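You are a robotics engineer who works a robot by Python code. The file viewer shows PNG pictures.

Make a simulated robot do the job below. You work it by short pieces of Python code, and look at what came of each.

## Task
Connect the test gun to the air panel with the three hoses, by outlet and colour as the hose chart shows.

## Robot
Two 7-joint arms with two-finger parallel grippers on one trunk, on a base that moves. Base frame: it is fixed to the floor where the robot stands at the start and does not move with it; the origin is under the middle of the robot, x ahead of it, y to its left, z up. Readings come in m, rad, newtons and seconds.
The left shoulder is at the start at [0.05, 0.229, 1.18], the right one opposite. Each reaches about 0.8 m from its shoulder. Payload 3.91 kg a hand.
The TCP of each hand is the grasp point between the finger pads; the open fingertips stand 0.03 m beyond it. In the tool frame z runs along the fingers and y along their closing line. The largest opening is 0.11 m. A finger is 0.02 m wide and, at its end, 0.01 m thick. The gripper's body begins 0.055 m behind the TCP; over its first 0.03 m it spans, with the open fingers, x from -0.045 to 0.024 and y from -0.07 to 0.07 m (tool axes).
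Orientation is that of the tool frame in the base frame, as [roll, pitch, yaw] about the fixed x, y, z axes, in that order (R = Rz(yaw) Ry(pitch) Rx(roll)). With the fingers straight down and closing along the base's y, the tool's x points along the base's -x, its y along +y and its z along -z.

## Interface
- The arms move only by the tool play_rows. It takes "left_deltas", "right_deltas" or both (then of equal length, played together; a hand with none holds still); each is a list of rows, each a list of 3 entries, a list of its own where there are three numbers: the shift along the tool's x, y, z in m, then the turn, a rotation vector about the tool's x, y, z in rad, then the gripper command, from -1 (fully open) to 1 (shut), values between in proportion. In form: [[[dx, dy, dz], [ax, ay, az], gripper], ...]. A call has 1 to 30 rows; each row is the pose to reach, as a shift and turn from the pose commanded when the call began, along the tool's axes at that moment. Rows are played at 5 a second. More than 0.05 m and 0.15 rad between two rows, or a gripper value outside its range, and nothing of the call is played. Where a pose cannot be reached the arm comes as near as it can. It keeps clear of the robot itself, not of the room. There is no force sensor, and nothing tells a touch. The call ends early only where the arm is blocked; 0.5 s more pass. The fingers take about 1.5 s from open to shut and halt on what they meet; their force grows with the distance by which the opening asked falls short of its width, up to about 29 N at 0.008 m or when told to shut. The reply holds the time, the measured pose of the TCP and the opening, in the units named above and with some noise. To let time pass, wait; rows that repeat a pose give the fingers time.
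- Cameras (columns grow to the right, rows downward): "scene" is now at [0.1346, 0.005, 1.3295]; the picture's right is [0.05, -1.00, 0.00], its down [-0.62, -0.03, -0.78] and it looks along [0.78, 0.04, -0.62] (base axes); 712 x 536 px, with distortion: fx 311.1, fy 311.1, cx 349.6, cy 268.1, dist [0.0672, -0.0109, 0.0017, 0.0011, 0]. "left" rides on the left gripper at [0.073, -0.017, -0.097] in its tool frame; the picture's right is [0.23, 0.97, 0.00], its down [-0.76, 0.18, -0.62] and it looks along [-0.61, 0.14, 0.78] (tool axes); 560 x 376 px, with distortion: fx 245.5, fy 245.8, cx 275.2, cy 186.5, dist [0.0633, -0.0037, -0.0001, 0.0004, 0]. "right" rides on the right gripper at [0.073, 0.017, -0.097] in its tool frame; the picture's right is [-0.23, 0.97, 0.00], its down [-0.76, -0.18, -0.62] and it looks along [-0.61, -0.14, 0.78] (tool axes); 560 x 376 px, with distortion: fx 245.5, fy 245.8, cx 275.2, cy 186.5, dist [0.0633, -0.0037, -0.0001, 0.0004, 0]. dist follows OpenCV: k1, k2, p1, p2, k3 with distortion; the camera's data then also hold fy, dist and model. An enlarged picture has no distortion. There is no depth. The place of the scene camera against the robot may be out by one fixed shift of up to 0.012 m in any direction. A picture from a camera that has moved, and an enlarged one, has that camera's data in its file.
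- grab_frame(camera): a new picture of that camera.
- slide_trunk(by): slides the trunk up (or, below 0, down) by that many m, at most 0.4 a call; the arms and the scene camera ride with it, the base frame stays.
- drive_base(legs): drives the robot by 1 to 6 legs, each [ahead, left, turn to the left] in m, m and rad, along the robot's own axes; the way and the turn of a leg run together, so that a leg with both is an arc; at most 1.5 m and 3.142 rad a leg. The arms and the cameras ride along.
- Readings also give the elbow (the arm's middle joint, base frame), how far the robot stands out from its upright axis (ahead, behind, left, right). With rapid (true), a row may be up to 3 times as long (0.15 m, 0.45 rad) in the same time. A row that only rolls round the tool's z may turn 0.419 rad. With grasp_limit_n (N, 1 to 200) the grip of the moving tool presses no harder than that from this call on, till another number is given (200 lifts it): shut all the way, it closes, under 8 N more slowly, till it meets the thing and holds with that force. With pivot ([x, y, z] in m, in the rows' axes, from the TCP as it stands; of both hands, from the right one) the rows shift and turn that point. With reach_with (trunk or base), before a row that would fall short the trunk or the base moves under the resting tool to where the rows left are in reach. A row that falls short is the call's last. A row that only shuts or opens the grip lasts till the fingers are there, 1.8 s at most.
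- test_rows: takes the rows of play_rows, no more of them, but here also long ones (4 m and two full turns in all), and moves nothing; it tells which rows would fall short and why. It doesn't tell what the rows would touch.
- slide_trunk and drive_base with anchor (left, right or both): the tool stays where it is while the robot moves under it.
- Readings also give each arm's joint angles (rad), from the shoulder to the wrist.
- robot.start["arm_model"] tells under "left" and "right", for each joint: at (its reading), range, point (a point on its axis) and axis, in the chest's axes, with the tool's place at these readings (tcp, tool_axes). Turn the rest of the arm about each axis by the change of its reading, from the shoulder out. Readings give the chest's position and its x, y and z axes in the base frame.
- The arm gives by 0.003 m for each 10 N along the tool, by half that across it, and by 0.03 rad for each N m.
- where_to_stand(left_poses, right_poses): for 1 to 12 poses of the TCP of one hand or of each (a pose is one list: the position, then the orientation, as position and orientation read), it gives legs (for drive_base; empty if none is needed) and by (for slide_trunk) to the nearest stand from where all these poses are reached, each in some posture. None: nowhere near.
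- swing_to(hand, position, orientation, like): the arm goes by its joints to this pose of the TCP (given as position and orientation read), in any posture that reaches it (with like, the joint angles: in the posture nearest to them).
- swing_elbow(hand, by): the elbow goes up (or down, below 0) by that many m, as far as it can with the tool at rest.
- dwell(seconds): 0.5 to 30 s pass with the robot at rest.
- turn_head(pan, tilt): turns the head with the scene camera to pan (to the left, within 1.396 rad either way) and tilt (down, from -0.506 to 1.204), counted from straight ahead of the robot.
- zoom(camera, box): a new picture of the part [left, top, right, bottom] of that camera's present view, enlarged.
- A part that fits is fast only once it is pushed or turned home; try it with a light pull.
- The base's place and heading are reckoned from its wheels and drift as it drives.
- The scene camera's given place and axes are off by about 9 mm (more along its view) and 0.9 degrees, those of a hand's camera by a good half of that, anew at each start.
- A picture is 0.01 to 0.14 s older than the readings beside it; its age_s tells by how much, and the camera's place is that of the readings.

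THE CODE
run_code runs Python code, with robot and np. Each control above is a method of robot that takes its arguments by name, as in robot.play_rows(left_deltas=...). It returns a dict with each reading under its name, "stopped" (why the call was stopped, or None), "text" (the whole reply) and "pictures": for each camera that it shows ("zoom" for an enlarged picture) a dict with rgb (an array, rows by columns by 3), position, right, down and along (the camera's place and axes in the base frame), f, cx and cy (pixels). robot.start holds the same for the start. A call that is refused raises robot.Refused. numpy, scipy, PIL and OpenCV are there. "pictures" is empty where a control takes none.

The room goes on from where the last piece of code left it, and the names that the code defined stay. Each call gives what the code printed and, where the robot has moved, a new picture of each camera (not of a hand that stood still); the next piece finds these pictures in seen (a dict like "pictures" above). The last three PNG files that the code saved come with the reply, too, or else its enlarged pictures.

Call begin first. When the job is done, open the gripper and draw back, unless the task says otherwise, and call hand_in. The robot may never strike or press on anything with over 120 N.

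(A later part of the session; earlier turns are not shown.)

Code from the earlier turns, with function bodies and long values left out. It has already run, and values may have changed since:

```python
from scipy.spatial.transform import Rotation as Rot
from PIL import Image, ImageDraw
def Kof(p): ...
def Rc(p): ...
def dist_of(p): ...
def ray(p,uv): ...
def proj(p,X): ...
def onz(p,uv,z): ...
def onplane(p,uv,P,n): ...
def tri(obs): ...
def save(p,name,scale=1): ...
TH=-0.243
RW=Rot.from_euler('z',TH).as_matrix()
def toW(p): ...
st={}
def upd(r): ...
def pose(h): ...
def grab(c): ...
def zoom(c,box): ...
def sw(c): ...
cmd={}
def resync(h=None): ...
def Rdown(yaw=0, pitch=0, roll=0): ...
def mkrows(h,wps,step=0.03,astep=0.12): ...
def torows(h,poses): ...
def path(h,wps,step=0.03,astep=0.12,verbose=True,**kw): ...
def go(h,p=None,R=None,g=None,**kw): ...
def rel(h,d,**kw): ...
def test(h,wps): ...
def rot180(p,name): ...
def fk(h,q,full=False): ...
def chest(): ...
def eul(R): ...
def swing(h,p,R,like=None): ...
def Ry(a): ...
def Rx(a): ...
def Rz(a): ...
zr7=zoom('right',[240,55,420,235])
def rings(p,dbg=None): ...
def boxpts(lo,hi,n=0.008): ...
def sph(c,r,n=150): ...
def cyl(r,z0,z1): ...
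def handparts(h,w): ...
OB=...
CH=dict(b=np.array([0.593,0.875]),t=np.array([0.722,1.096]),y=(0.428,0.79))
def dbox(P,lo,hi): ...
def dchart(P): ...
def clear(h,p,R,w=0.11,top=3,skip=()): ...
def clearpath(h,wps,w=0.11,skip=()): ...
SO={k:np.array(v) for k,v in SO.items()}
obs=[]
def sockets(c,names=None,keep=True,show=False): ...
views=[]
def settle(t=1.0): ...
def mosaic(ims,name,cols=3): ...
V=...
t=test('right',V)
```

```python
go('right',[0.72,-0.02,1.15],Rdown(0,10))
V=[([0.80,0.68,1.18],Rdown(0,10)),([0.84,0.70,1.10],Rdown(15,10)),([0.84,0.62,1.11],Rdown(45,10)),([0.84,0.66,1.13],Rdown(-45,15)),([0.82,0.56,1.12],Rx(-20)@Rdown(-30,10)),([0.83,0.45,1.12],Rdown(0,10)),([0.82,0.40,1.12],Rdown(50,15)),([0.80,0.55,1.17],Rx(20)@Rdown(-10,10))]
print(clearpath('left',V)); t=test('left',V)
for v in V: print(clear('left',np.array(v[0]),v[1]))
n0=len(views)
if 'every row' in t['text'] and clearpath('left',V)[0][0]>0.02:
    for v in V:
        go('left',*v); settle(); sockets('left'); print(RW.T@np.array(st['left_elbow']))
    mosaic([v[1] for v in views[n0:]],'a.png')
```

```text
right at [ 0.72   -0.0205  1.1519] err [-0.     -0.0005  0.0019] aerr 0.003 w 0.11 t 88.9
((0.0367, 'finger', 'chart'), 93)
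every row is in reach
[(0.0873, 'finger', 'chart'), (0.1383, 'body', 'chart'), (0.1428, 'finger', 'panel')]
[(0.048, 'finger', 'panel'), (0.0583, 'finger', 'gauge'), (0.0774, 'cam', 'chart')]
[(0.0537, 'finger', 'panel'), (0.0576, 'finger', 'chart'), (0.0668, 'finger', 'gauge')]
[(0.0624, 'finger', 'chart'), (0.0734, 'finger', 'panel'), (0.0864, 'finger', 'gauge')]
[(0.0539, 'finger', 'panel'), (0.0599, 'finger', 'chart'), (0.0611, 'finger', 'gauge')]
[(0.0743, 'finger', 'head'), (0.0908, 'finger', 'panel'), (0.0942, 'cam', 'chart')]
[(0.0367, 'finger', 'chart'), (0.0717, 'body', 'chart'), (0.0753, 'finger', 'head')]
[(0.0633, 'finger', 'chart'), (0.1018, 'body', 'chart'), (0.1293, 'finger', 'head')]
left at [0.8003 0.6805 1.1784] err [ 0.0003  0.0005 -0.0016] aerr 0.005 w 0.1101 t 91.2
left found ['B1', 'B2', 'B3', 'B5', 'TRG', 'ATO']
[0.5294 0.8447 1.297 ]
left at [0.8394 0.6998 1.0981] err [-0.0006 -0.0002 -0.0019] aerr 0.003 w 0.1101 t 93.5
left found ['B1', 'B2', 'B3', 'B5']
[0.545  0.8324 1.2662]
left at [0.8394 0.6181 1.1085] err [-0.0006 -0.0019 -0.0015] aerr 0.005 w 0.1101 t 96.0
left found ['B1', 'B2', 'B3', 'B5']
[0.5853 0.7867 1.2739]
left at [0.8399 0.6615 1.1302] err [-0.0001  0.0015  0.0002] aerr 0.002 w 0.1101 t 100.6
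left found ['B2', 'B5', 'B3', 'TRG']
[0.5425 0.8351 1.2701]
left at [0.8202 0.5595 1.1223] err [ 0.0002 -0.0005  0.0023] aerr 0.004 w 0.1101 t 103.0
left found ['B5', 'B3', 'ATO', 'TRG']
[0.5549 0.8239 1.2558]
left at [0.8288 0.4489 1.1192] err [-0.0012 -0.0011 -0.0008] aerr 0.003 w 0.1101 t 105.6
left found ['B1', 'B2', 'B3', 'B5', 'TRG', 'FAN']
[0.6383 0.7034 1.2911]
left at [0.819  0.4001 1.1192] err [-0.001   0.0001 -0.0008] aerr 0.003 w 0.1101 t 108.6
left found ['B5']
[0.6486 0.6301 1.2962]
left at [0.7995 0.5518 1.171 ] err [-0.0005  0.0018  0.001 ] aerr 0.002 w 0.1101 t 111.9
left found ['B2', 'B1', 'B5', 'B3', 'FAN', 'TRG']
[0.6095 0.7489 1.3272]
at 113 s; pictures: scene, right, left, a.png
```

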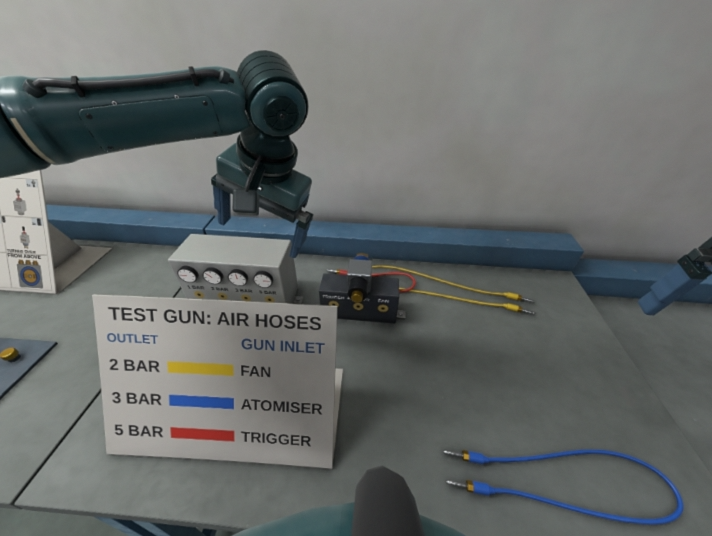

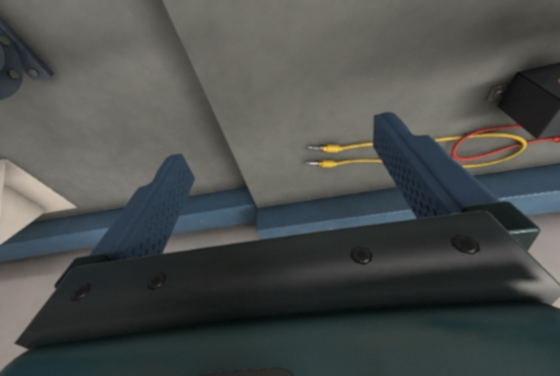

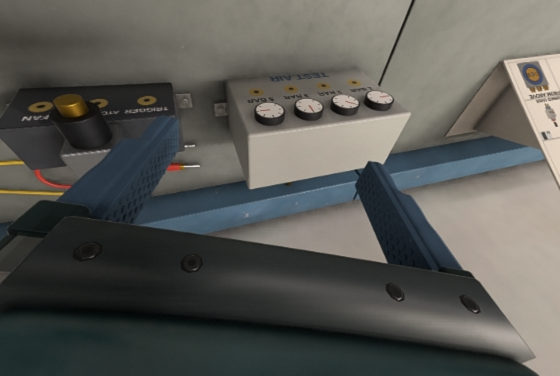

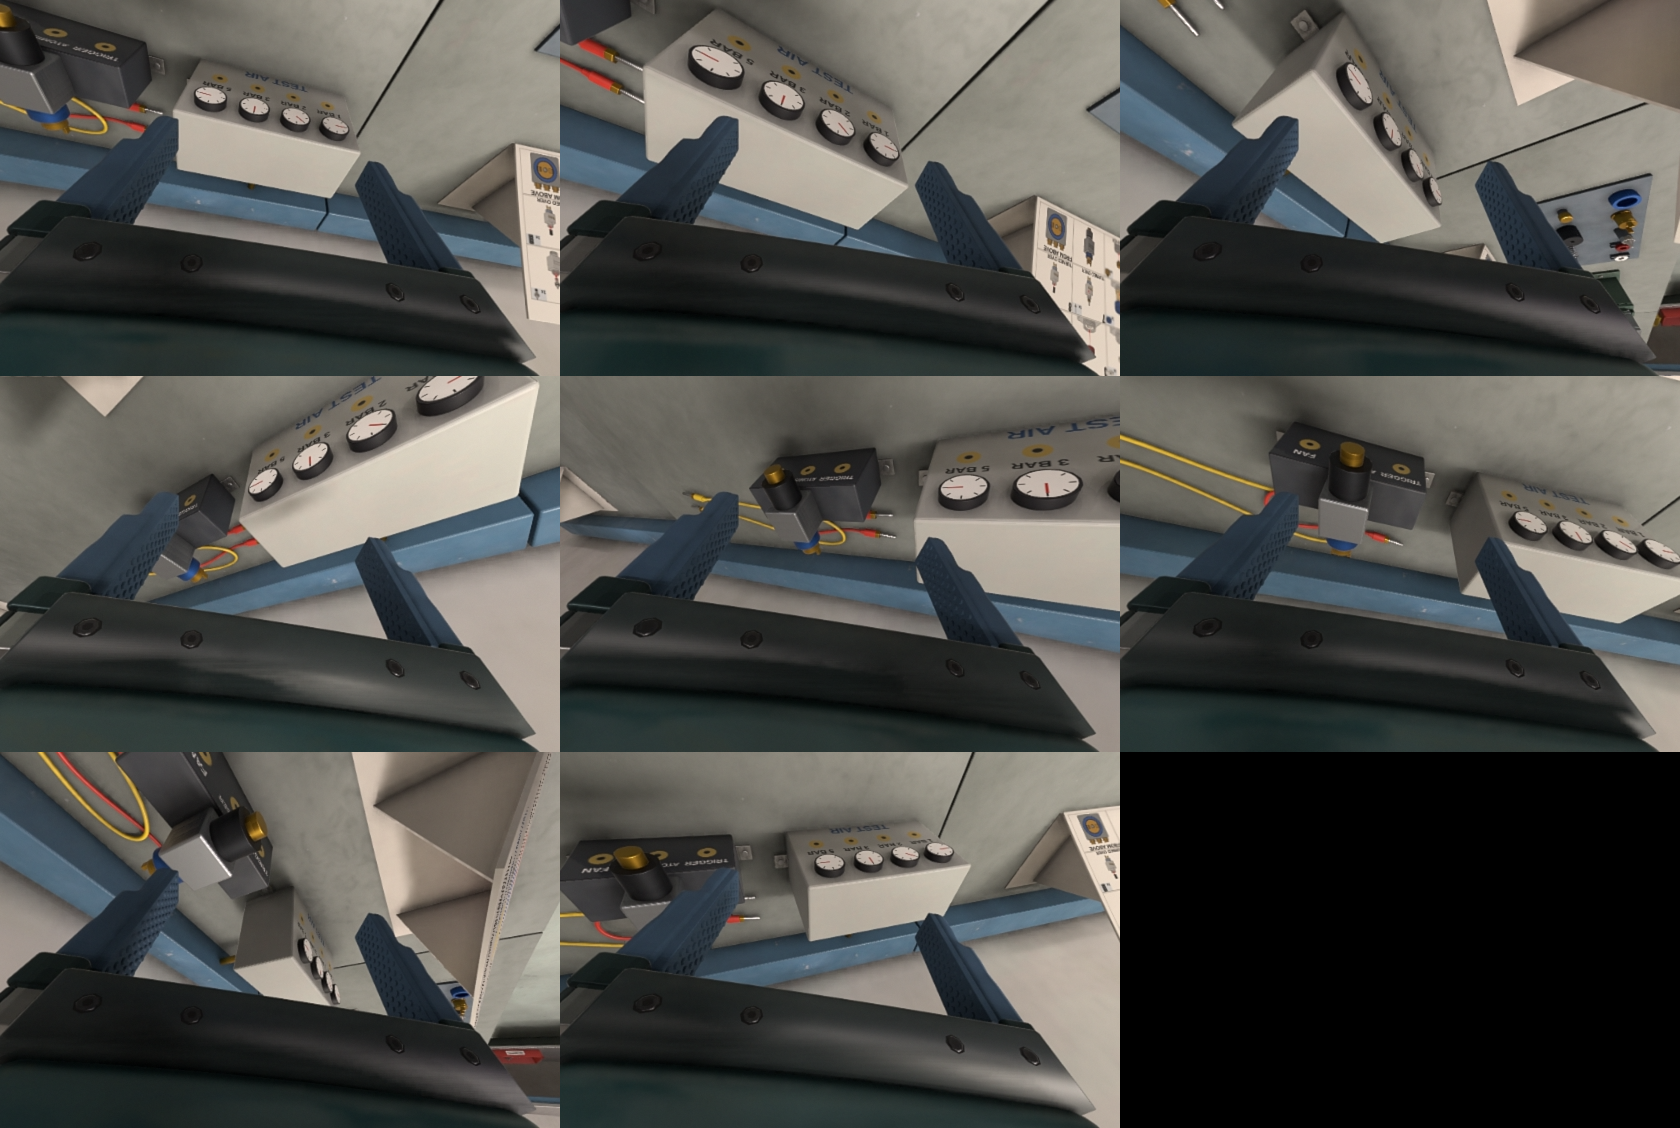

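```python
from scipy.optimize import least_squares
for _ in range(1): sockets('scene')
names=list(SO)
CAL={c:np.zeros(6) for c in('left','right','scene')}
def corr(p,x):
    q=dict(p); R=Rc(p); U,_,Vt=np.linalg.svd(R); R=U@Vt
    q['position']=np.array(p['position'])+R@x[:3]; R2=R@Rot.from_rotvec(x[3:]).as_matrix()
    q['right'],q['down'],q['along']=R2.T; return q
def pj(q,X):
    Xc=(X-q['position'])@Rc(q); return np.array([q['f']*Xc[0]/Xc[2]+q['cx'],q['f']*Xc[1]/Xc[2]+q['cy']])
def bundle(sp=0.0005,sa=0.0015):
    nv=len(views); cams=['left','right','scene']
    def res(x):
        X=x[:21].reshape(7,3); C=x[21:39].reshape(3,6); Vv=x[39:].reshape(nv,6); out=[]
        for c,k,z,uv,vi in obs:
            q=corr(z,C[cams.index(c)]+Vv[vi]); out+=list((pj(q,X[names.index(k)])-uv)/z['f']/0.0006)
        out+=list((C/np.array([.004]*3+[.008]*3)/np.array([[1],[1],[2]])).ravel()); out+=list((Vv/np.array([sp]*3+[sa]*3)).ravel())
        return np.array(out)
    x0=np.r_[np.array([SO[k] for k in names]).ravel(),np.zeros(18+6*nv)]
    s=least_squares(res,x0,loss='soft_l1',x_scale=0.001); return s
sol=bundle(); x=sol.x
cov=np.linalg.inv(sol.jac.T@sol.jac); sd=np.sqrt(np.diag(cov))
for i,k in enumerate(names): print(k,x[3*i:3*i+3],sd[3*i:3*i+3])
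print(x[21:39].reshape(3,6)); print(sd[21:39].reshape(3,6)); print(x[39:].reshape(-1,6)*1000)
rr=sol.fun[:2*len(obs)].reshape(-1,2); print(np.sqrt((rr**2).mean()), [(obs[i][0],obs[i][1],obs[i][4],rr[i]) for i in range(len(obs)) if np.abs(rr[i]).max()>2])
```

```text
scene found ['B2', 'B1', 'B5', 'B3', 'FAN']
B1 [0.8897 0.7749 0.9098] [0.0008 0.0008 0.0013]
B2 [0.8893 0.7201 0.9099] [0.0007 0.0007 0.0012]
B3 [0.8889 0.6651 0.9099] [0.0006 0.0006 0.0011]
B5 [0.8886 0.6101 0.91  ] [0.0005 0.0006 0.001 ]
TRG [0.8876 0.4625 0.9099] [0.0005 0.0005 0.0009]
ATO [0.8872 0.4076 0.9101] [0.0005 0.0005 0.0009]
FAN [0.8867 0.3526 0.9102] [0.0005 0.0005 0.0009]
[[-0.0009 -0.0015 -0.0002  0.0049  0.0072 -0.007 ]
 [-0.0009  0.0023 -0.002  -0.0025  0.0024 -0.0138]
 [ 0.0019  0.0016 -0.0101 -0.0064 -0.0034  0.0011]]
[[0.0009 0.0011 0.0009 0.0023 0.0022 0.0021]
 [0.0009 0.001  0.0009 0.002  0.0024 0.0021]
 [0.0047 0.0069 0.0027 0.0099 0.0066 0.0029]]
[[ 0.0353 -0.3722 -0.0696  1.0899  0.193   0.0785]
 [ 0.3904  0.0208  0.3575  1.128  -0.6582 -0.443 ]
 [-0.3095 -0.0931 -0.3358  0.2683  0.7179 -0.3886]
 [ 0.1381  0.4822 -0.0321 -1.0804  0.3579  0.2095]
 [ 0.1727  0.1146  0.218  -0.5368  0.0996 -0.4027]
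 [-0.3717 -0.2606 -0.0313  0.3446 -0.3917  0.183 ]
 [ 0.5034  0.001   0.0875 -0.3074  0.6696  0.4433]
 [-0.053  -0.0203 -0.2334 -0.1918 -0.3915  0.9419]
 [-0.1446 -0.021  -0.1181  0.2775  0.2889 -0.2882]
 [-0.2949  0.2353  0.1375 -1.0641 -0.853  -0.4838]
 [-0.1534 -0.2039 -0.0133  0.7074 -0.2669 -0.4221]
 [-0.0135  0.0606 -0.2287 -0.0102 -0.2342  0.3456]
 [-0.2168  0.5716 -0.2576 -1.4852  0.0601 -0.6456]
 [-0.191  -0.0197  0.2451 -0.1918  0.0251 -0.5212]
 [ 0.5447 -0.2462 -1.1984  1.6265  1.8368  0.2467]
 [ 0.5022  0.4627  0.4557 -1.5846  0.0372  0.1534]
 [-0.4095 -0.141   0.0242  0.5447 -2.0536 -0.1579]
 [ 0.1214 -0.2641  0.4348  0.2415  0.6665  0.8369]
 [ 0.0072  0.0063 -0.0245 -0.0524 -0.0296  0.01  ]]
11.175034582347244 [('right', 'B5', 1, array([-92.6177, -49.1913])), ('right', 'TRG', 7, array([ 12.7617, -82.5357]))]
at 113 s; pictures: 189_zoom.png, 190_zoom.png, 191_zoom.png
```

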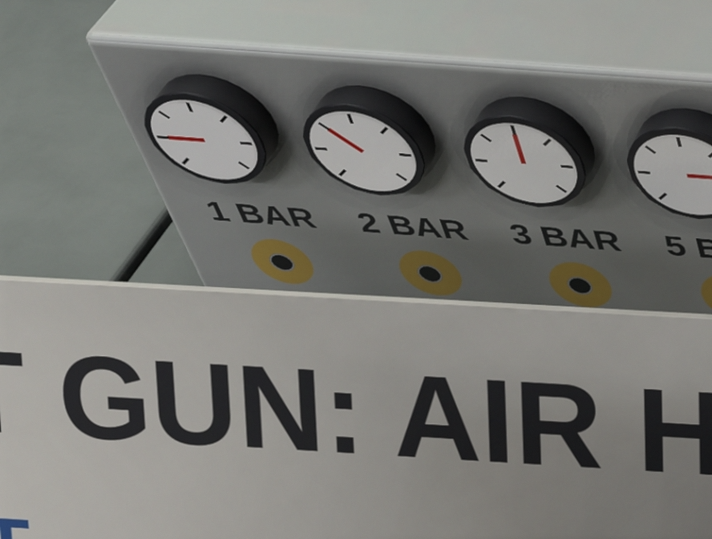

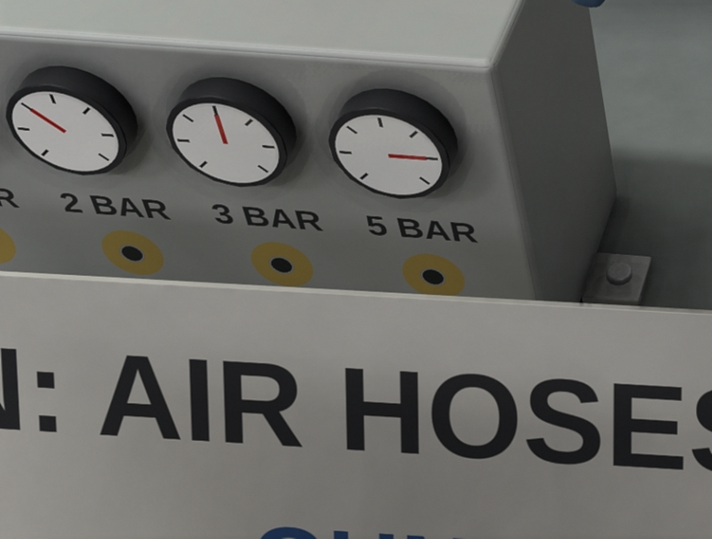

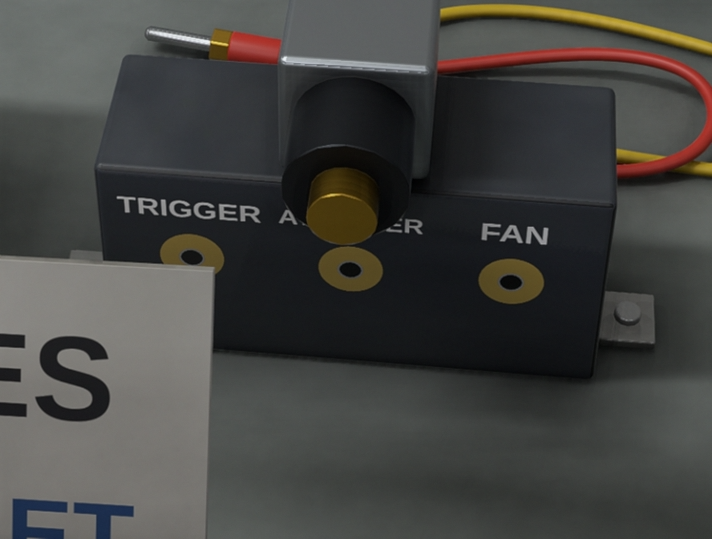

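```python
obs=[o for i,o in enumerate(obs) if np.abs(rr[i]).max()<5]
sol=bundle(); x=sol.x
for i,k in enumerate(names): SO[k]=x[3*i:3*i+3].copy(); print(k,SO[k])
for i,c in enumerate(['left','right','scene']): CAL[c]=x[21+6*i:27+6*i].copy()
print(CAL); print(np.sqrt((sol.fun[:2*len(obs)]**2).mean()))
VV=x[39:].reshape(-1,6)
cv=[corr(p,CAL[c]+VV[i]) for i,(c,p) in enumerate(views)]
def grab(c): return corr(toW(robot.grab_frame(camera=c)['pictures'][c]),CAL[c])
def zoom(c,box): return corr(toW(robot.zoom(camera=c,box=[int(b) for b in box])['pictures']['zoom']),CAL[c])
def sw(c): return corr(toW(seen[c]),CAL[c])
def crop(p,box,sc=4,grid=10):
    im=Image.fromarray(np.array(p['rgb'],np.uint8)).crop(box).resize(((box[2]-box[0])*sc,(box[3]-box[1])*sc),Image.BICUBIC); d=ImageDraw.Draw(im)
    for u in range((box[0]//grid+1)*grid,box[2],grid):
        X=(u+.5-box[0])*sc; d.line([(X,0),(X,6)],fill=(0,255,0))
        if u%(2*grid)==0: d.text((X-8,7),str(u),fill=(0,255,0))
    for v in range((box[1]//grid+1)*grid,box[3],grid):
        Y=(v+.5-box[1])*sc; d.line([(0,Y),(6,Y)],fill=(0,255,0))
        if v%(2*grid)==0: d.text((8,Y-5),str(v),fill=(0,255,0))
    return np.array(im)
def drawbox(im,p,lo,hi,col=(0,255,0),sc=1):
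    d=ImageDraw.Draw(im); C=np.array([[a,b,c] for a in(lo[0],hi[0]) for b in(lo[1],hi[1]) for c in(lo[2],hi[2])])
    for i in range(8):
        for j in range(i):
            if bin(i^j).count('1')==1: drawline(d,p,C[i],C[j],col,sc)
def drawline(d,p,a,b,col=(0,255,0),sc=1):
    P=np.linspace(a,b,12); 
    Xc=(P-p['position'])@Rc(p); P=P[(Xc[:,2]>0.02)&(np.hypot(Xc[:,0],Xc[:,1])<1.7*Xc[:,2])]
    if len(P)>1: d.line([tuple((u+.5)*sc) for u in proj(p,P)],fill=col)
# manual points
print('gun bottom right front',tri([(cv[1],(233,104)),(cv[2],(271,151)),(cv[5],(227,79)),(cv[6],(181,45))]))
print('gun top right front',tri([(cv[1],(213,186)),(cv[5],(228,187)),(cv[6],(187,169))]))
print('foot corner',tri([(cv[1],(387,77)),(cv[2],(432,45)),(cv[3],(393,24)),(cv[6],(359,2))]))
print('panel top R front',tri([(cv[10],(173,110)),(cv[11],(86,63)),(cv[13],(240,140)),(cv[17],(228,84))]))
print('panel top L front',tri([(cv[10],(360,153)),(cv[11],(347,186)),(cv[17],(411,113))]))
print('nozzle',tri([(cv[5],(349,191)),(cv[1],(323,205)),(cv[15],(232,73)),(cv[17],(71,102)),(cv[8],(346,44))]))
print('gauge5',tri([(cv[10],(210,95)),(cv[11],(155,63)),(cv[14],(404,112)),(cv[17],(269,110))]))
```

```text
B1 [0.8895 0.7749 0.9096]
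B2 [0.8892 0.7201 0.9095]
B3 [0.8888 0.6651 0.9096]
B5 [0.8885 0.6102 0.9097]
TRG [0.8874 0.4627 0.9099]
ATO [0.887  0.4077 0.91  ]
FAN [0.8866 0.3528 0.9101]
{'left': array([-0.0006, -0.0019,  0.    ,  0.0049,  0.0065, -0.0074]), 'right': array([-0.0007,  0.0015, -0.0023, -0.0046,  0.0023, -0.0147]), 'scene': array([ 0.0017,  0.0017, -0.0097, -0.0067, -0.0033,  0.0009])}
0.17446737141185586
gun bottom right front (array([0.8856, 0.3208, 0.8643]), array([0.0005, 0.0013, 0.0013, 0.0008]))
gun top right front (array([0.9213, 0.3239, 0.957 ]), array([0.0036, 0.0038, 0.0072]))
foot corner (array([0.7588, 0.4281, 0.8611]), array([0.002 , 0.0011, 0.0013, 0.0007]))
panel top R front (array([0.877 , 0.5712, 0.9984]), array([0.0165, 0.0134, 0.0137, 0.0434]))
panel top L front (array([0.8914, 0.8098, 1.0086]), array([0.0006, 0.0009, 0.0005]))
nozzle (array([0.8493, 0.4084, 0.9763]), array([0.0008, 0.0025, 0.0016, 0.0015, 0.0012]))
gauge5 (array([0.8786, 0.6098, 0.9781]), array([0.0006, 0.0014, 0.0015, 0.0009]))
at 113 s; pictures: none, as the robot has not moved
```

```python
go('left',[0.70,0.60,1.30],Rdown(0,-10)); settle(); la=grab('left')
go('left',[0.72,0.52,1.26],Rdown(70,-5)); settle(); lb=grab('left')
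go('left',[0.70,0.68,1.26],Rdown(-60,-5)); settle(); lc=grab('left'); sc_=grab('scene')
mosaic([la,lb,lc],'a.png')
```

```text
left at [0.7004 0.6012 1.2991] err [ 0.0004  0.0012 -0.0009] aerr 0.005 w 0.1101 t 114.6
left at [0.7181 0.5213 1.2594] err [-0.0019  0.0013 -0.0006] aerr 0.004 w 0.1101 t 118.2
left at [0.7008 0.6812 1.2605] err [0.0008 0.0012 0.0005] aerr 0.006 w 0.1101 t 123.4
at 124 s; pictures: scene, left, a.png
```

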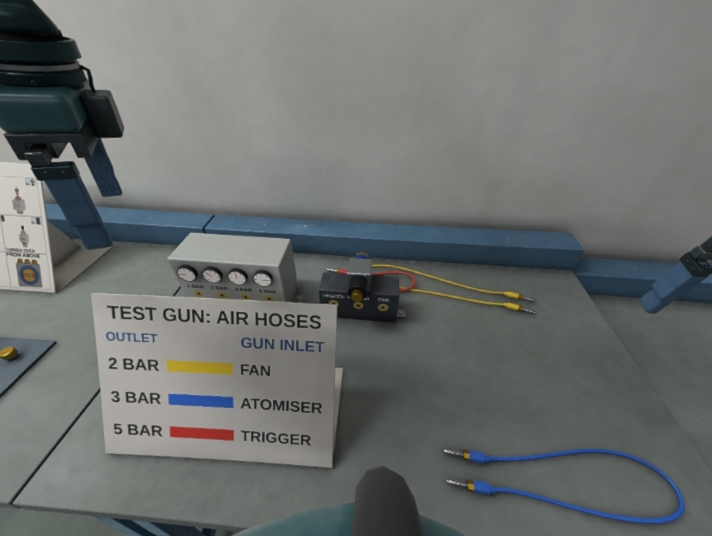

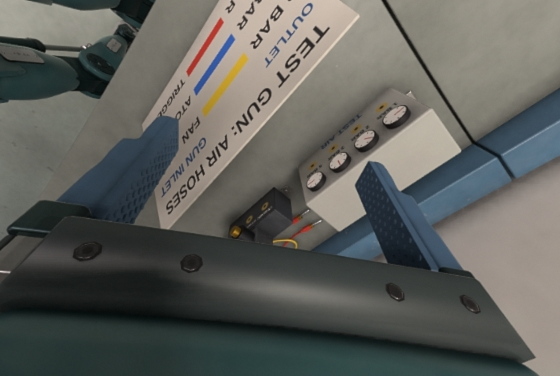

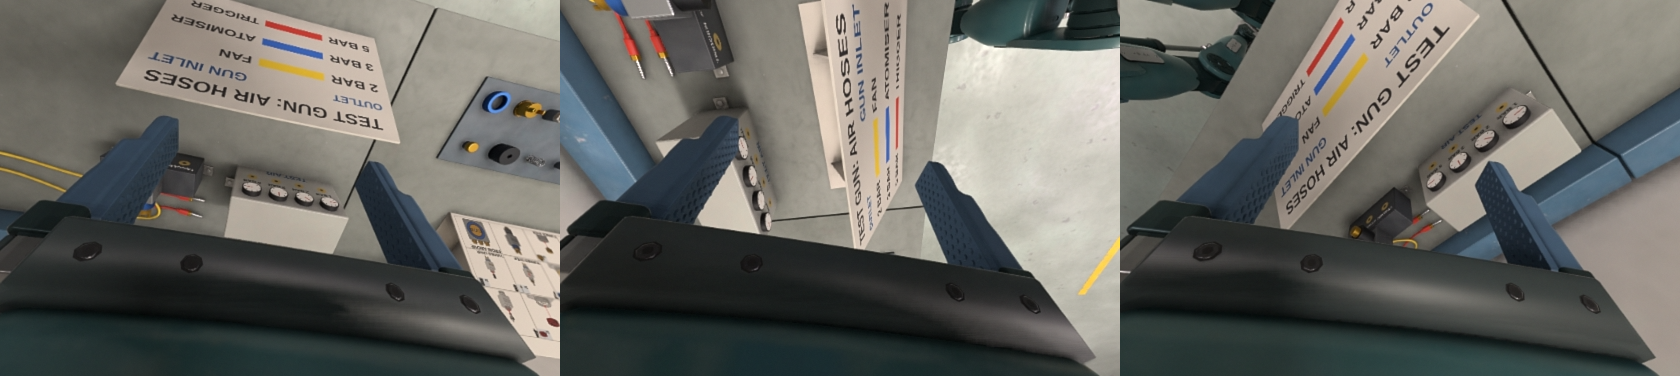

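```python
print('TR',tri([(la,(116,84)),(sc_,(336,304))]))
print('TL',tri([(la,(400,143)),(lc,(360,15)),(sc_,(91,293))]))
print('BR',onz(sc_,(332,468),0.862),'BL',onz(sc_,(106,453),0.862))
print('table edge',onz(sc_,(13,504),0.86),onz(sc_,(270,527),0.86))
print('rail bottom',onz(sc_,(575,272),0.86),onz(sc_,(320,258),0.86))
print('panel back',tri([(sc_,(291,238)),(cv[17],(250,188))]),tri([(sc_,(192,233)),(cv[17],(388,162))]))
print('panel front',tri([(sc_,(278,269)),(cv[17],(245,125))]),tri([(sc_,(166,261)),(cv[17],(411,113))]))
print('gun top FR',onplane(sc_,(399,298),[0.8865,0,0],[1,0,0]),'FL',onplane(sc_,(319,293),[0.8875,0,0],[1,0,0]))
print('gun top BR',onz(sc_,(399,280),0.945))
print('gun head',tri([(sc_,(371,276)),(cv[16],(81,67))]))
```

```text
TR (array([0.7161, 0.4286, 1.0952]), array([0.0005, 0.0005]))
TL (array([0.7083, 0.7849, 1.0926]), array([0.0007, 0.0005, 0.0003]))
BR [0.5883 0.4243 0.862 ] BL [0.5802 0.7862 0.862 ]
table edge [0.5113 0.8709 0.86  ] [0.5127 0.4997 0.86  ]
rail bottom [ 1.1137 -0.1508  0.86  ] [1.1066 0.5351 0.86  ]
panel back (array([0.9906, 0.5745, 1.0061]), array([0.0024, 0.0024])) (array([0.9424, 0.7718, 1.0435]), array([0.0022, 0.0022]))
panel front (array([0.8671, 0.5677, 1.0199]), array([0.001, 0.001])) (array([0.8993, 0.823 , 0.9961]), array([0.0016, 0.0016]))
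gun top FR [0.8865 0.321  0.9432] FL [0.8875 0.4937 0.9401]
gun top BR [0.9412 0.3201 0.945 ]
gun head (array([1.6788, 0.3979, 0.3037]), array([0.0121, 0.0121]))
at 124 s; pictures: none, as the robot has not moved
```

```python
OB=dict(table=([0.512,-1,0.8],[1.2,1.5,0.86]),panel=([0.8885,0.573,0.86],[0.995,0.812,1.011]),gauge=([0.878,0.588,0.956],[0.889,0.797,1.0]),
  gun=([0.8865,0.32,0.86],[0.945,0.495,0.945]),head=([0.885,0.382,0.94],[1.0,0.434,1.003]),nozzle=([0.848,0.397,0.966],[0.87,0.419,0.987]),barrel=([0.86,0.387,0.955],[0.89,0.429,0.997]),rail=([1.10,-1,0.86],[1.2,1.5,0.92]),wall=([1.16,-1,0],[1.3,1.5,2]),foot=([0.585,0.425,0.86],[0.76,0.79,0.865]))
CH=dict(b=np.array([0.586,0.862]),t=np.array([0.714,1.095]),y=(0.426,0.79))
wp=[([0.56,0.76,1.24],Rdown(-105,-5))]
print(clearpath('left',wp)); t=test('left',wp)
if 'every row' in t['text']:
    path('left',wp); settle(); ld=grab('left'); rot180(ld,'a.png')
```

```text
((0.1226, 'finger', 'chart'), 6)
left hand would fall short: row 3 (row 3: joint 1, 6 at its end (1 is at the shoulder); short by 0.021 m and 0.105 rad; another posture of the arm reaches the last pose; with reach_with the robot looks for a place from which the rows are in reach)
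at 124 s; pictures: scene
```

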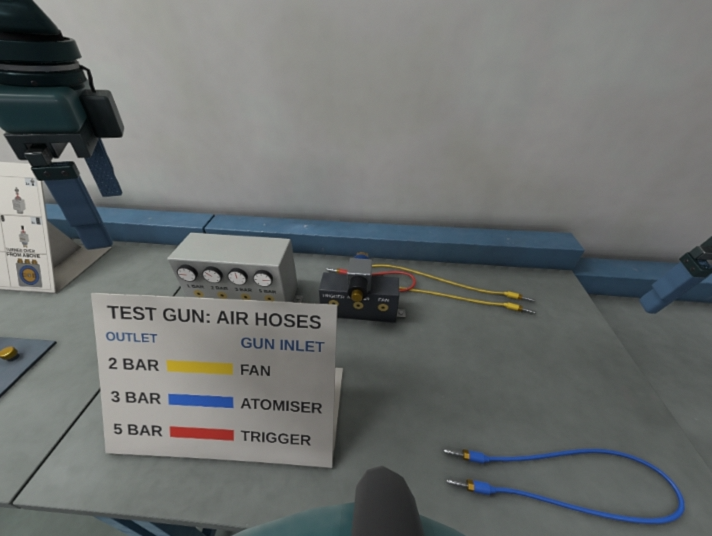

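```python
wp=[([0.56,-0.02,1.05],Rdown(105,15))]
print(clearpath('right',wp)); t=test('right',wp)
if 'every row' in t['text']:
    path('right',wp); settle(); rd=grab('right'); rot180(rd,'a.png')
```

```text
((0.1584, 'finger', 'table'), 30)
every row is in reach
right at [ 0.5615 -0.0196  1.0494] err [ 0.0015  0.0004 -0.0006] aerr 0.003 w 0.11 t 128.0
at 129 s; pictures: scene, right, a.png
```

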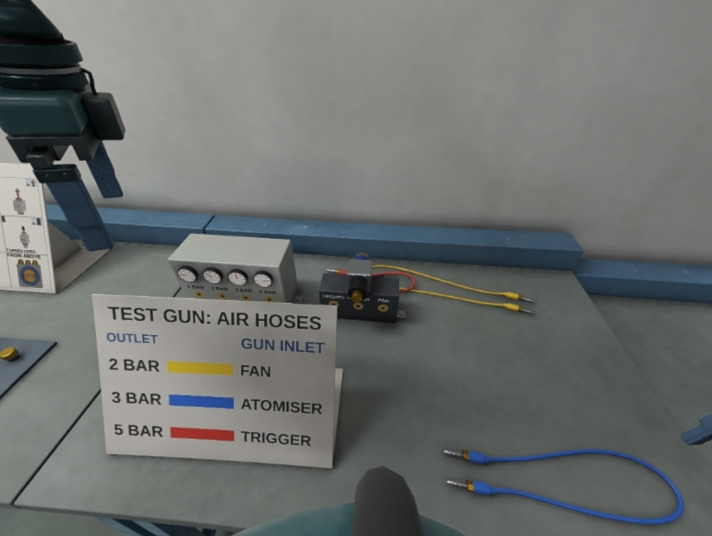

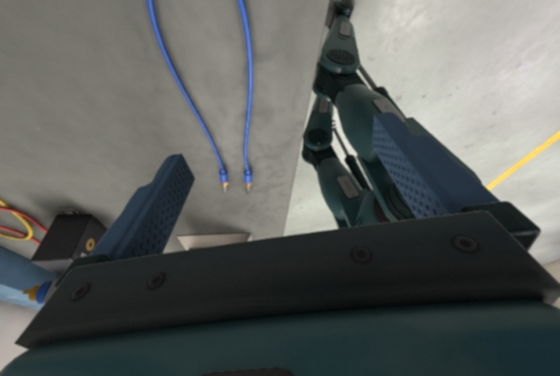

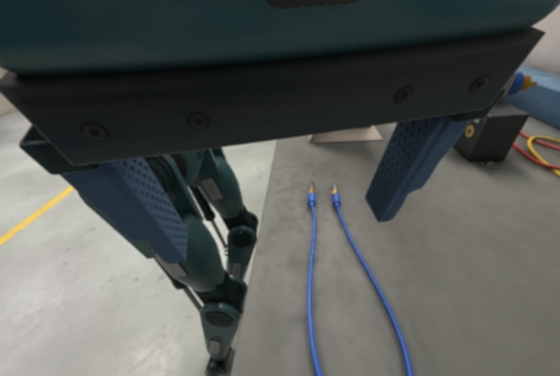

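```python
wp=[([0.56,0.05,1.05],Rdown(105,48))]
print(clearpath('right',wp)); t=test('right',wp)
if 'every row' in t['text']:
    path('right',wp); settle(); rd=grab('right')
    im=Image.fromarray(rd['rgb']).resize((1120,752),Image.BICUBIC); d=ImageDraw.Draw(im)
    for xx in (0.35,0.4,0.45,0.5): drawline(d,rd,[xx,0.37,0.5],[xx,0.37,1.3],(255,0,0),2)
    for zz in (0.7,0.8,0.9,1.0,1.1): drawline(d,rd,[0.3,0.37,zz],[0.5,0.37,zz],(255,255,0),2)
    im.rotate(180).save('a.png')
```

```text
((0.1584, 'finger', 'table'), 0)
every row is in reach
right at [0.5599 0.0502 1.0502] err [-0.0001  0.0002  0.0002] aerr 0.007 w 0.11 t 130.4
at 131 s; pictures: scene, right, a.png
```

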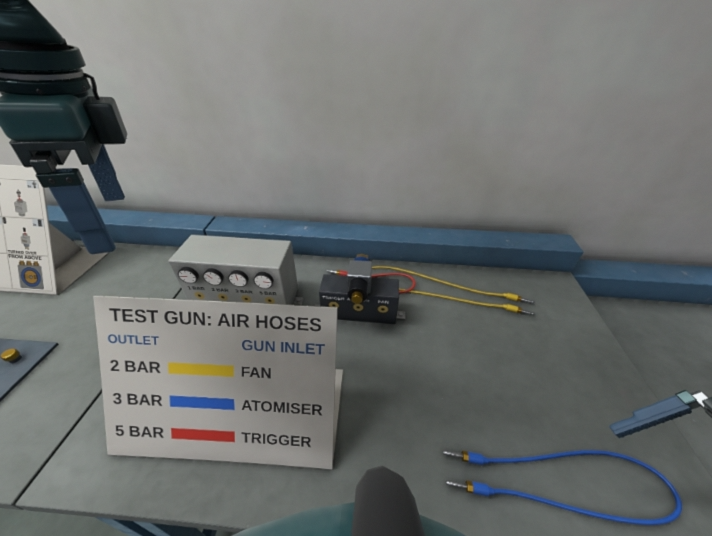

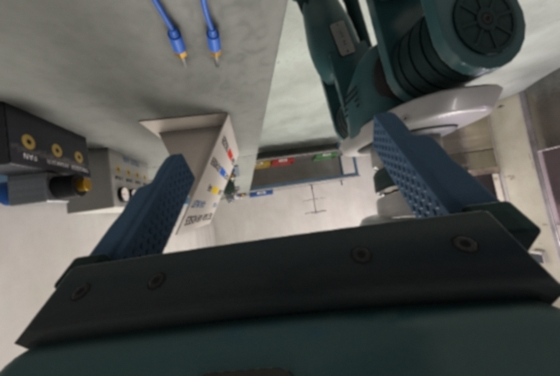

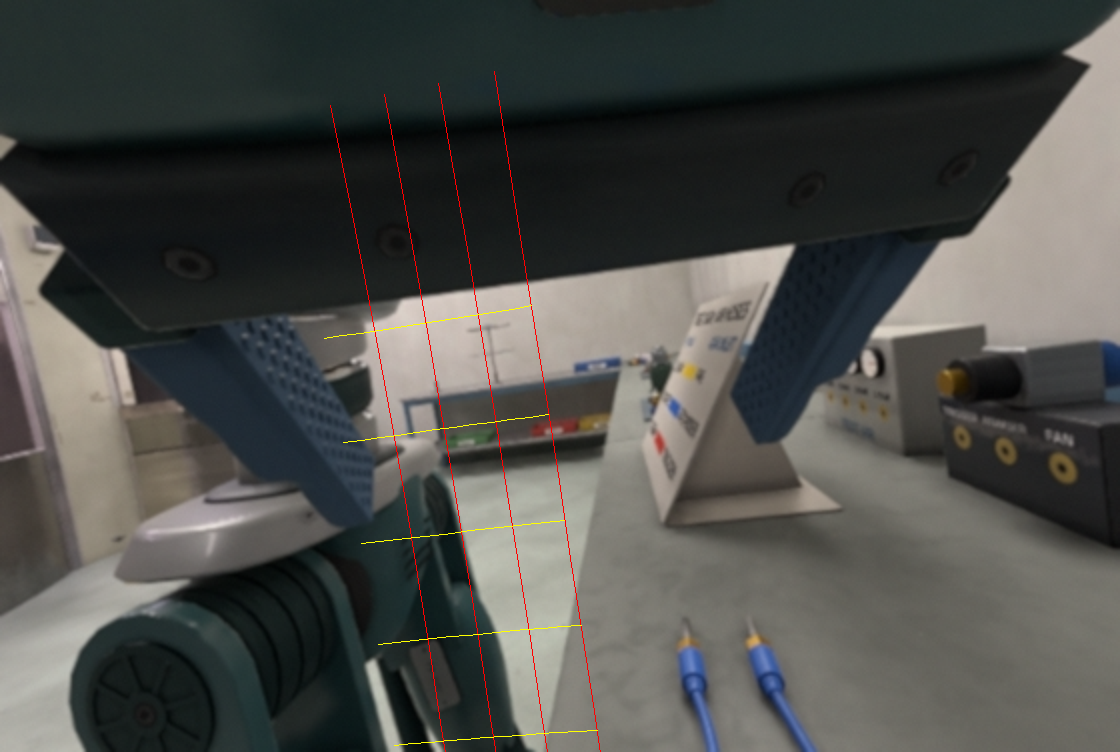

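```python
go('right',[0.70,0.27,1.10],Rx(20)@Rdown(20,15))
go('left',[0.72,0.66,1.2],Rdown(0,10))
r=upd(robot.drive_base(legs=[[0.07,0,0]])); print(r['stopped']); settle(); resync(); print(chest())
OFF=np.zeros(3)
def toW(p):
    q=dict(p)
    for k in ('position','right','down','along'): q[k]=RW.T@np.array(p[k],float)
    q['position']=q['position']+OFF
    return q
def pose(h):
    return RW.T@np.array(st[h+'_position'])+OFF, RW.T@Rot.from_euler('xyz',st[h+'_orientation']).as_matrix()
def elbow(h): return RW.T@np.array(st[h+'_elbow'])+OFF
def chest(): return RW.T@np.array(st['chest position'])+OFF, RW.T@np.array(st['chest axes']).T
def swing(h,p,R,like=None):
    kw={} if like is None else {'like':[float(x) for x in like]}
    r=upd(robot.swing_to(hand=h,position=(RW@(np.array(p,float)-OFF)).tolist(),orientation=eul(R),**kw))
    cmd[h]=(np.array(p,float),R)
    print(h,'swung',pose(h)[0],st[h+'_joint angles'],r['stopped']); 
    if np.linalg.norm(pose(h)[0]-p)>0.005: resync(h); print(r['text'])
    return r
def reloc(apply=False,cams=('left','right','scene')):
    global RW,OFF,TH
    O=[]
    for c in cams:
        for k,(z,uv,e) in sockets(c,keep=False).items(): O.append((c,k,z,uv))
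    c0=np.array([0.888,0.55,0.91])
    def res(x):
        out=[]
        for c,k,z,uv in O:
            X=Rz(np.degrees(x[2]))@(SO[k]-c0)+c0+np.array([x[0],x[1],0]); out+=list((pj(z,X)-uv)/z['f']*np.linalg.norm(X-z['position'])*1000*(0.3 if c=='scene' else 1))
        return np.array(out)
    s=least_squares(res,np.zeros(3),loss='soft_l1',x_scale=0.001); print('shift',s.x,'res mm',[(o[0],o[1],np.round(r_,1).tolist()) for o,r_ in zip(O,s.fun.reshape(-1,2))])
    if apply:
        A=Rz(np.degrees(s.x[2])); t=np.array([s.x[0],s.x[1],0])
        for h in cmd: cmd[h]=(A.T@(cmd[h][0]-c0-t)+c0,A.T@cmd[h][1])
        OFF=A.T@(OFF-c0-t)+c0; RW=RW@A
reloc(True)
```

```text
right at [0.7003 0.273  1.0999] err [ 0.0003  0.003  -0.0001] aerr 0.003 w 0.11 t 134.5
left at [0.7198 0.6606 1.1993] err [-0.0002  0.0006 -0.0007] aerr 0.004 w 0.1101 t 136.7
None
(array([0.3592, 0.3687, 1.2777]), array([[ 1.    ,  0.0021,  0.    ],
       [-0.0021,  1.    ,  0.    ],
       [ 0.    ,  0.    ,  1.    ]]))
left found ['B1', 'B2', 'B3', 'B5', 'TRG', 'ATO']
right found ['B2', 'B1', 'B5', 'B3', 'FAN', 'ATO']
scene found ['B2', 'B1', 'B5', 'B3', 'FAN', 'TRG']
shift [-0.0014 -0.0005 -0.0011] res mm [('left', 'B1', [-0.2, 0.1]), ('left', 'B2', [-0.2, 0.1]), ('left', 'B3', [-0.2, 0.1]), ('left', 'B5', [-0.2, 0.1]), ('left', 'TRG', [-0.5, 0.2]), ('left', 'ATO', [-0.5, 0.2]), ('right', 'B2', [0.4, 0.2]), ('right', 'B1', [0.4, 0.3]), ('right', 'B5', [0.5, 0.1]), ('right', 'B3', [0.5, 0.1]), ('right', 'FAN', [0.2, 0.0]), ('right', 'ATO', [0.4, 0.0]), ('scene', 'B2', [0.0, 0.2]), ('scene', 'B1', [0.0, 0.2]), ('scene', 'B5', [0.0, 0.2]), ('scene', 'B3', [0.0, 0.2]), ('scene', 'FAN', [0.1, 0.2]), ('scene', 'TRG', [0.1, 0.2])]
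at 139 s; pictures: scene, right, left, 228_zoom.png, 229_zoom.png, 230_zoom.png
```

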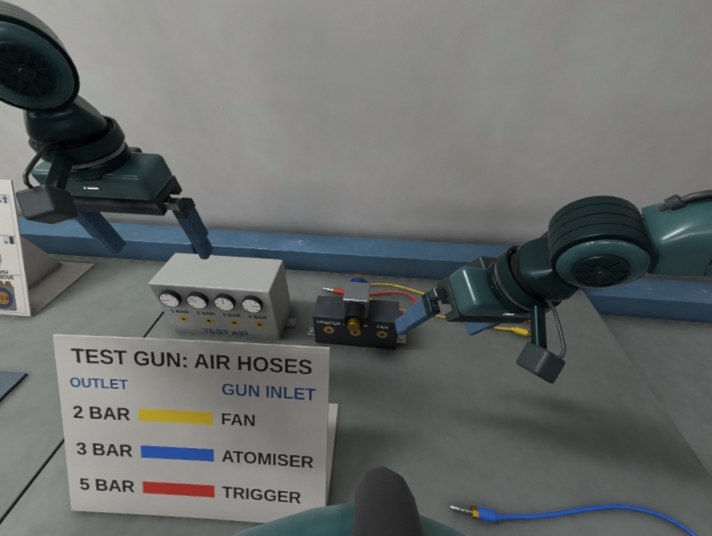

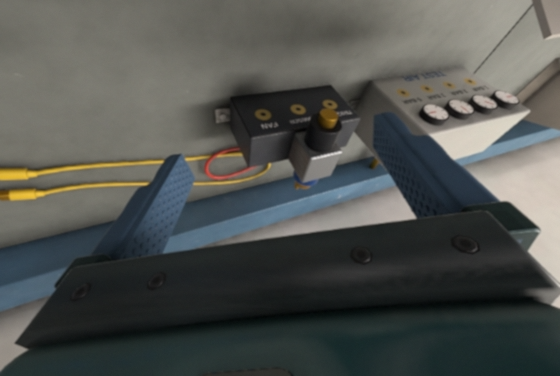

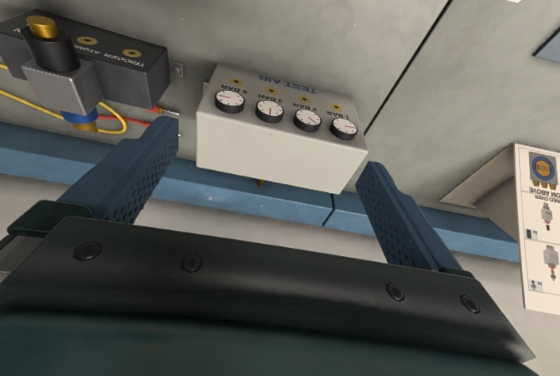

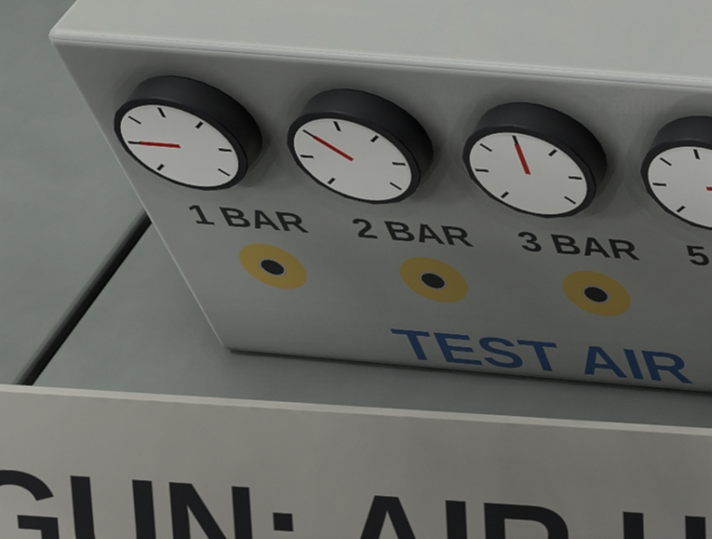

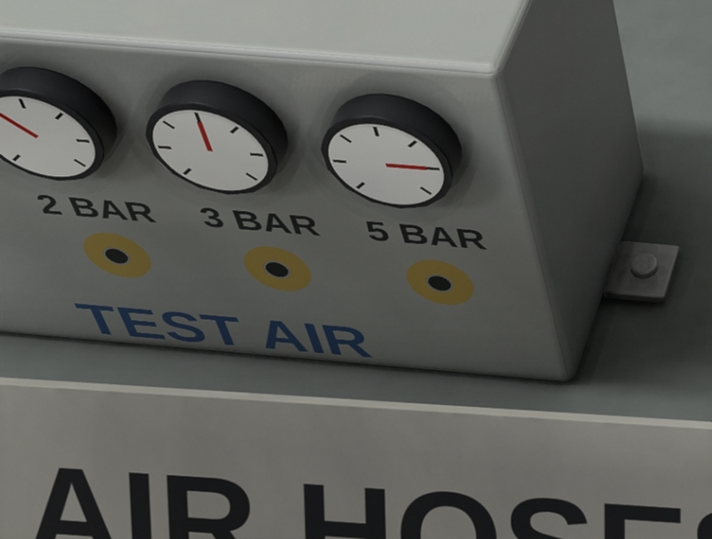

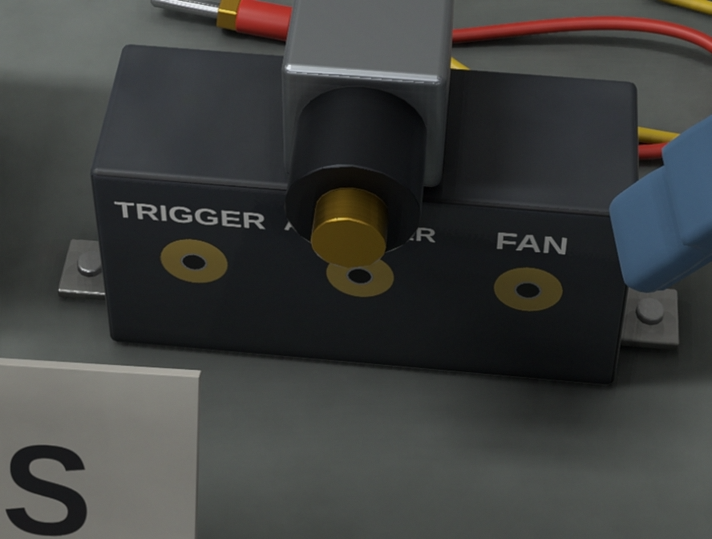

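```python
def run(h,wps,w=0.11,minc=0.01,skip=(),**kw):
    c=clearpath(h,wps,w,skip); 
    poses=mkrows(h,wps,0.1,0.3); t=robot.test_rows(**{h+'_deltas':torows(h,poses[:30])})['text']
    print('clear',c,t)
    if c[0][0]<minc or 'every row' not in t: raise RuntimeError('not run')
    return path(h,wps,**kw)
run('right',[([0.85,0.05,1.03],Rdown(0,0))]); settle(); ra=grab('right')
uv=proj(ra,[0.975,0.03,0.867]); za=zoom('right',[uv[0]-60,uv[1]-40,uv[0]+60,uv[1]+40]); save(za,'a.png',1.5)
run('right',[([0.95,0.03,1.0],Ry(-8)@Rdown(-90,0))]); settle(); rb=grab('right')
uv=proj(rb,[0.975,0.03,0.867]); zb=zoom('right',[uv[0]-75,uv[1]-50,uv[0]+75,uv[1]+50]); save(zb,'b.png',1.5)
print(st['right_joint angles'],elbow('right'))
```

```text
clear ((0.1006, 'finger', 'chart'), 0) every row is in reach
right at [0.8516 0.0519 1.029 ] err [ 0.0016  0.0019 -0.001 ] aerr 0.006 w 0.11 t 141.3
clear ((0.1008, 'finger', 'rail'), 26) every row is in reach
right at [0.9511 0.0305 0.9981] err [ 0.0011  0.0005 -0.0019] aerr 0.002 w 0.11 t 145.6
[1.693, 0.709, -2.145, 1.159, 1.815, -1.031, 1.958] [ 0.655  -0.0468  1.2981]
at 147 s; pictures: scene, right, a.png, b.png
```

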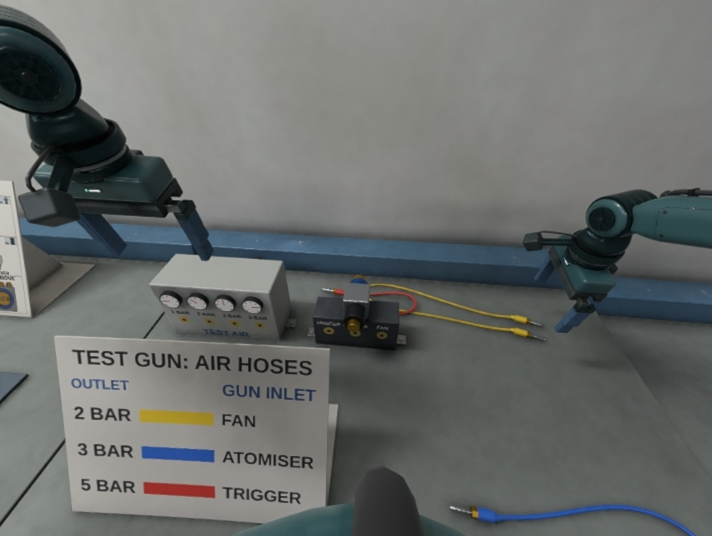

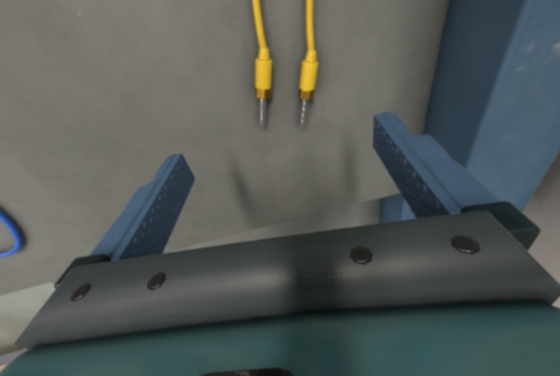

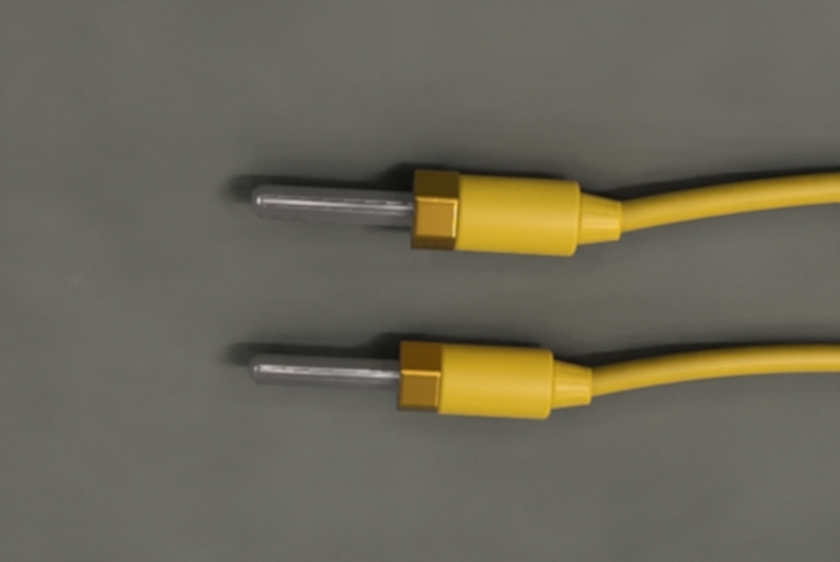

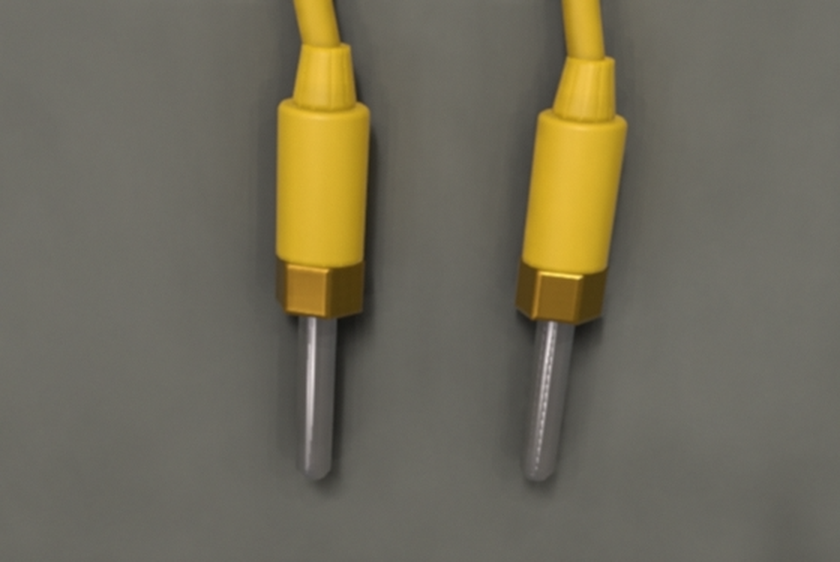

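```python
def U(uv,sc=1.5): return (np.array(uv,float)+.5)/sc-.5
for n,a,b in [('n tip',(251,202),(316,478)),('n nutf',(413,209),(318,308)),('n rear',(578,219),(323,106)),('n relief',(621,220),(325,47)),('f tip',(249,370),(537,481)),('f nutf',(399,376),(560,315)),('f rear',(551,384),(584,117))]:
    print(n,tri([(za,U(a)),(zb,U(b))]))
X=tri([(za,U((520,215))),(zb,U((321,180)))])[0]; dep=np.dot(X-zb['position'],zb['along']); print('dia',90/1.5/zb['f']*dep,'pin',38/1.5/zb['f']*(dep+0.01),'hose',39/1.5/zb['f']*(dep-0.01))
R7=corr(zr7,CAL['right'])
for n,uv in dict(redloop=(408,60),redFtip=(395,518),redFrear=(397,428),redNrear=(481,432),yloop=(362,345),redN=(486,200),redF=(338,170)).items(): print(n,onz(R7,U(uv),0.866))
o=[ob for ob in obs if ob[1]=='FAN'][2]; 
for k,(z,uv,e) in sockets('scene',['B3','B5'],keep=False).items(): print(k,e[1][1]/z['f']*np.dot(SO[k]-z['position'],z['along']))
```

```text
n tip (array([0.9491, 0.0032, 0.8689]), array([0.0006, 0.0006]))
n nutf (array([0.9566, 0.0318, 0.8692]), array([0.0006, 0.0006]))
n rear (array([0.9646, 0.0608, 0.87  ]), array([0.0007, 0.0007]))
n relief (array([0.9668, 0.0683, 0.8696]), array([0.0008, 0.0008]))
f tip (array([ 0.9873, -0.0078,  0.8697]), array([0.0006, 0.0006]))
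f nutf (array([0.9956, 0.0204, 0.869 ]), array([0.0008, 0.0008]))
f rear (array([1.0036, 0.0495, 0.8693]), array([0.0007, 0.0007]))
dia 0.013897815633308379 pin 0.006142077543527579 hose 0.0057410623857731685
redloop [1.0165 0.2746 0.866 ]
redFtip [1.0526 0.5088 0.866 ]
redFrear [1.0437 0.449  0.866 ]
redNrear [1.0005 0.4478 0.866 ]
yloop [1.0557 0.4013 0.866 ]
redN [0.99   0.3333 0.866 ]
redF [1.0537 0.3147 0.866 ]
scene found ['B5', 'B3']
B5 0.021745478465073256
B3 0.022047567075050584
at 147 s; pictures: 244_zoom.png
```

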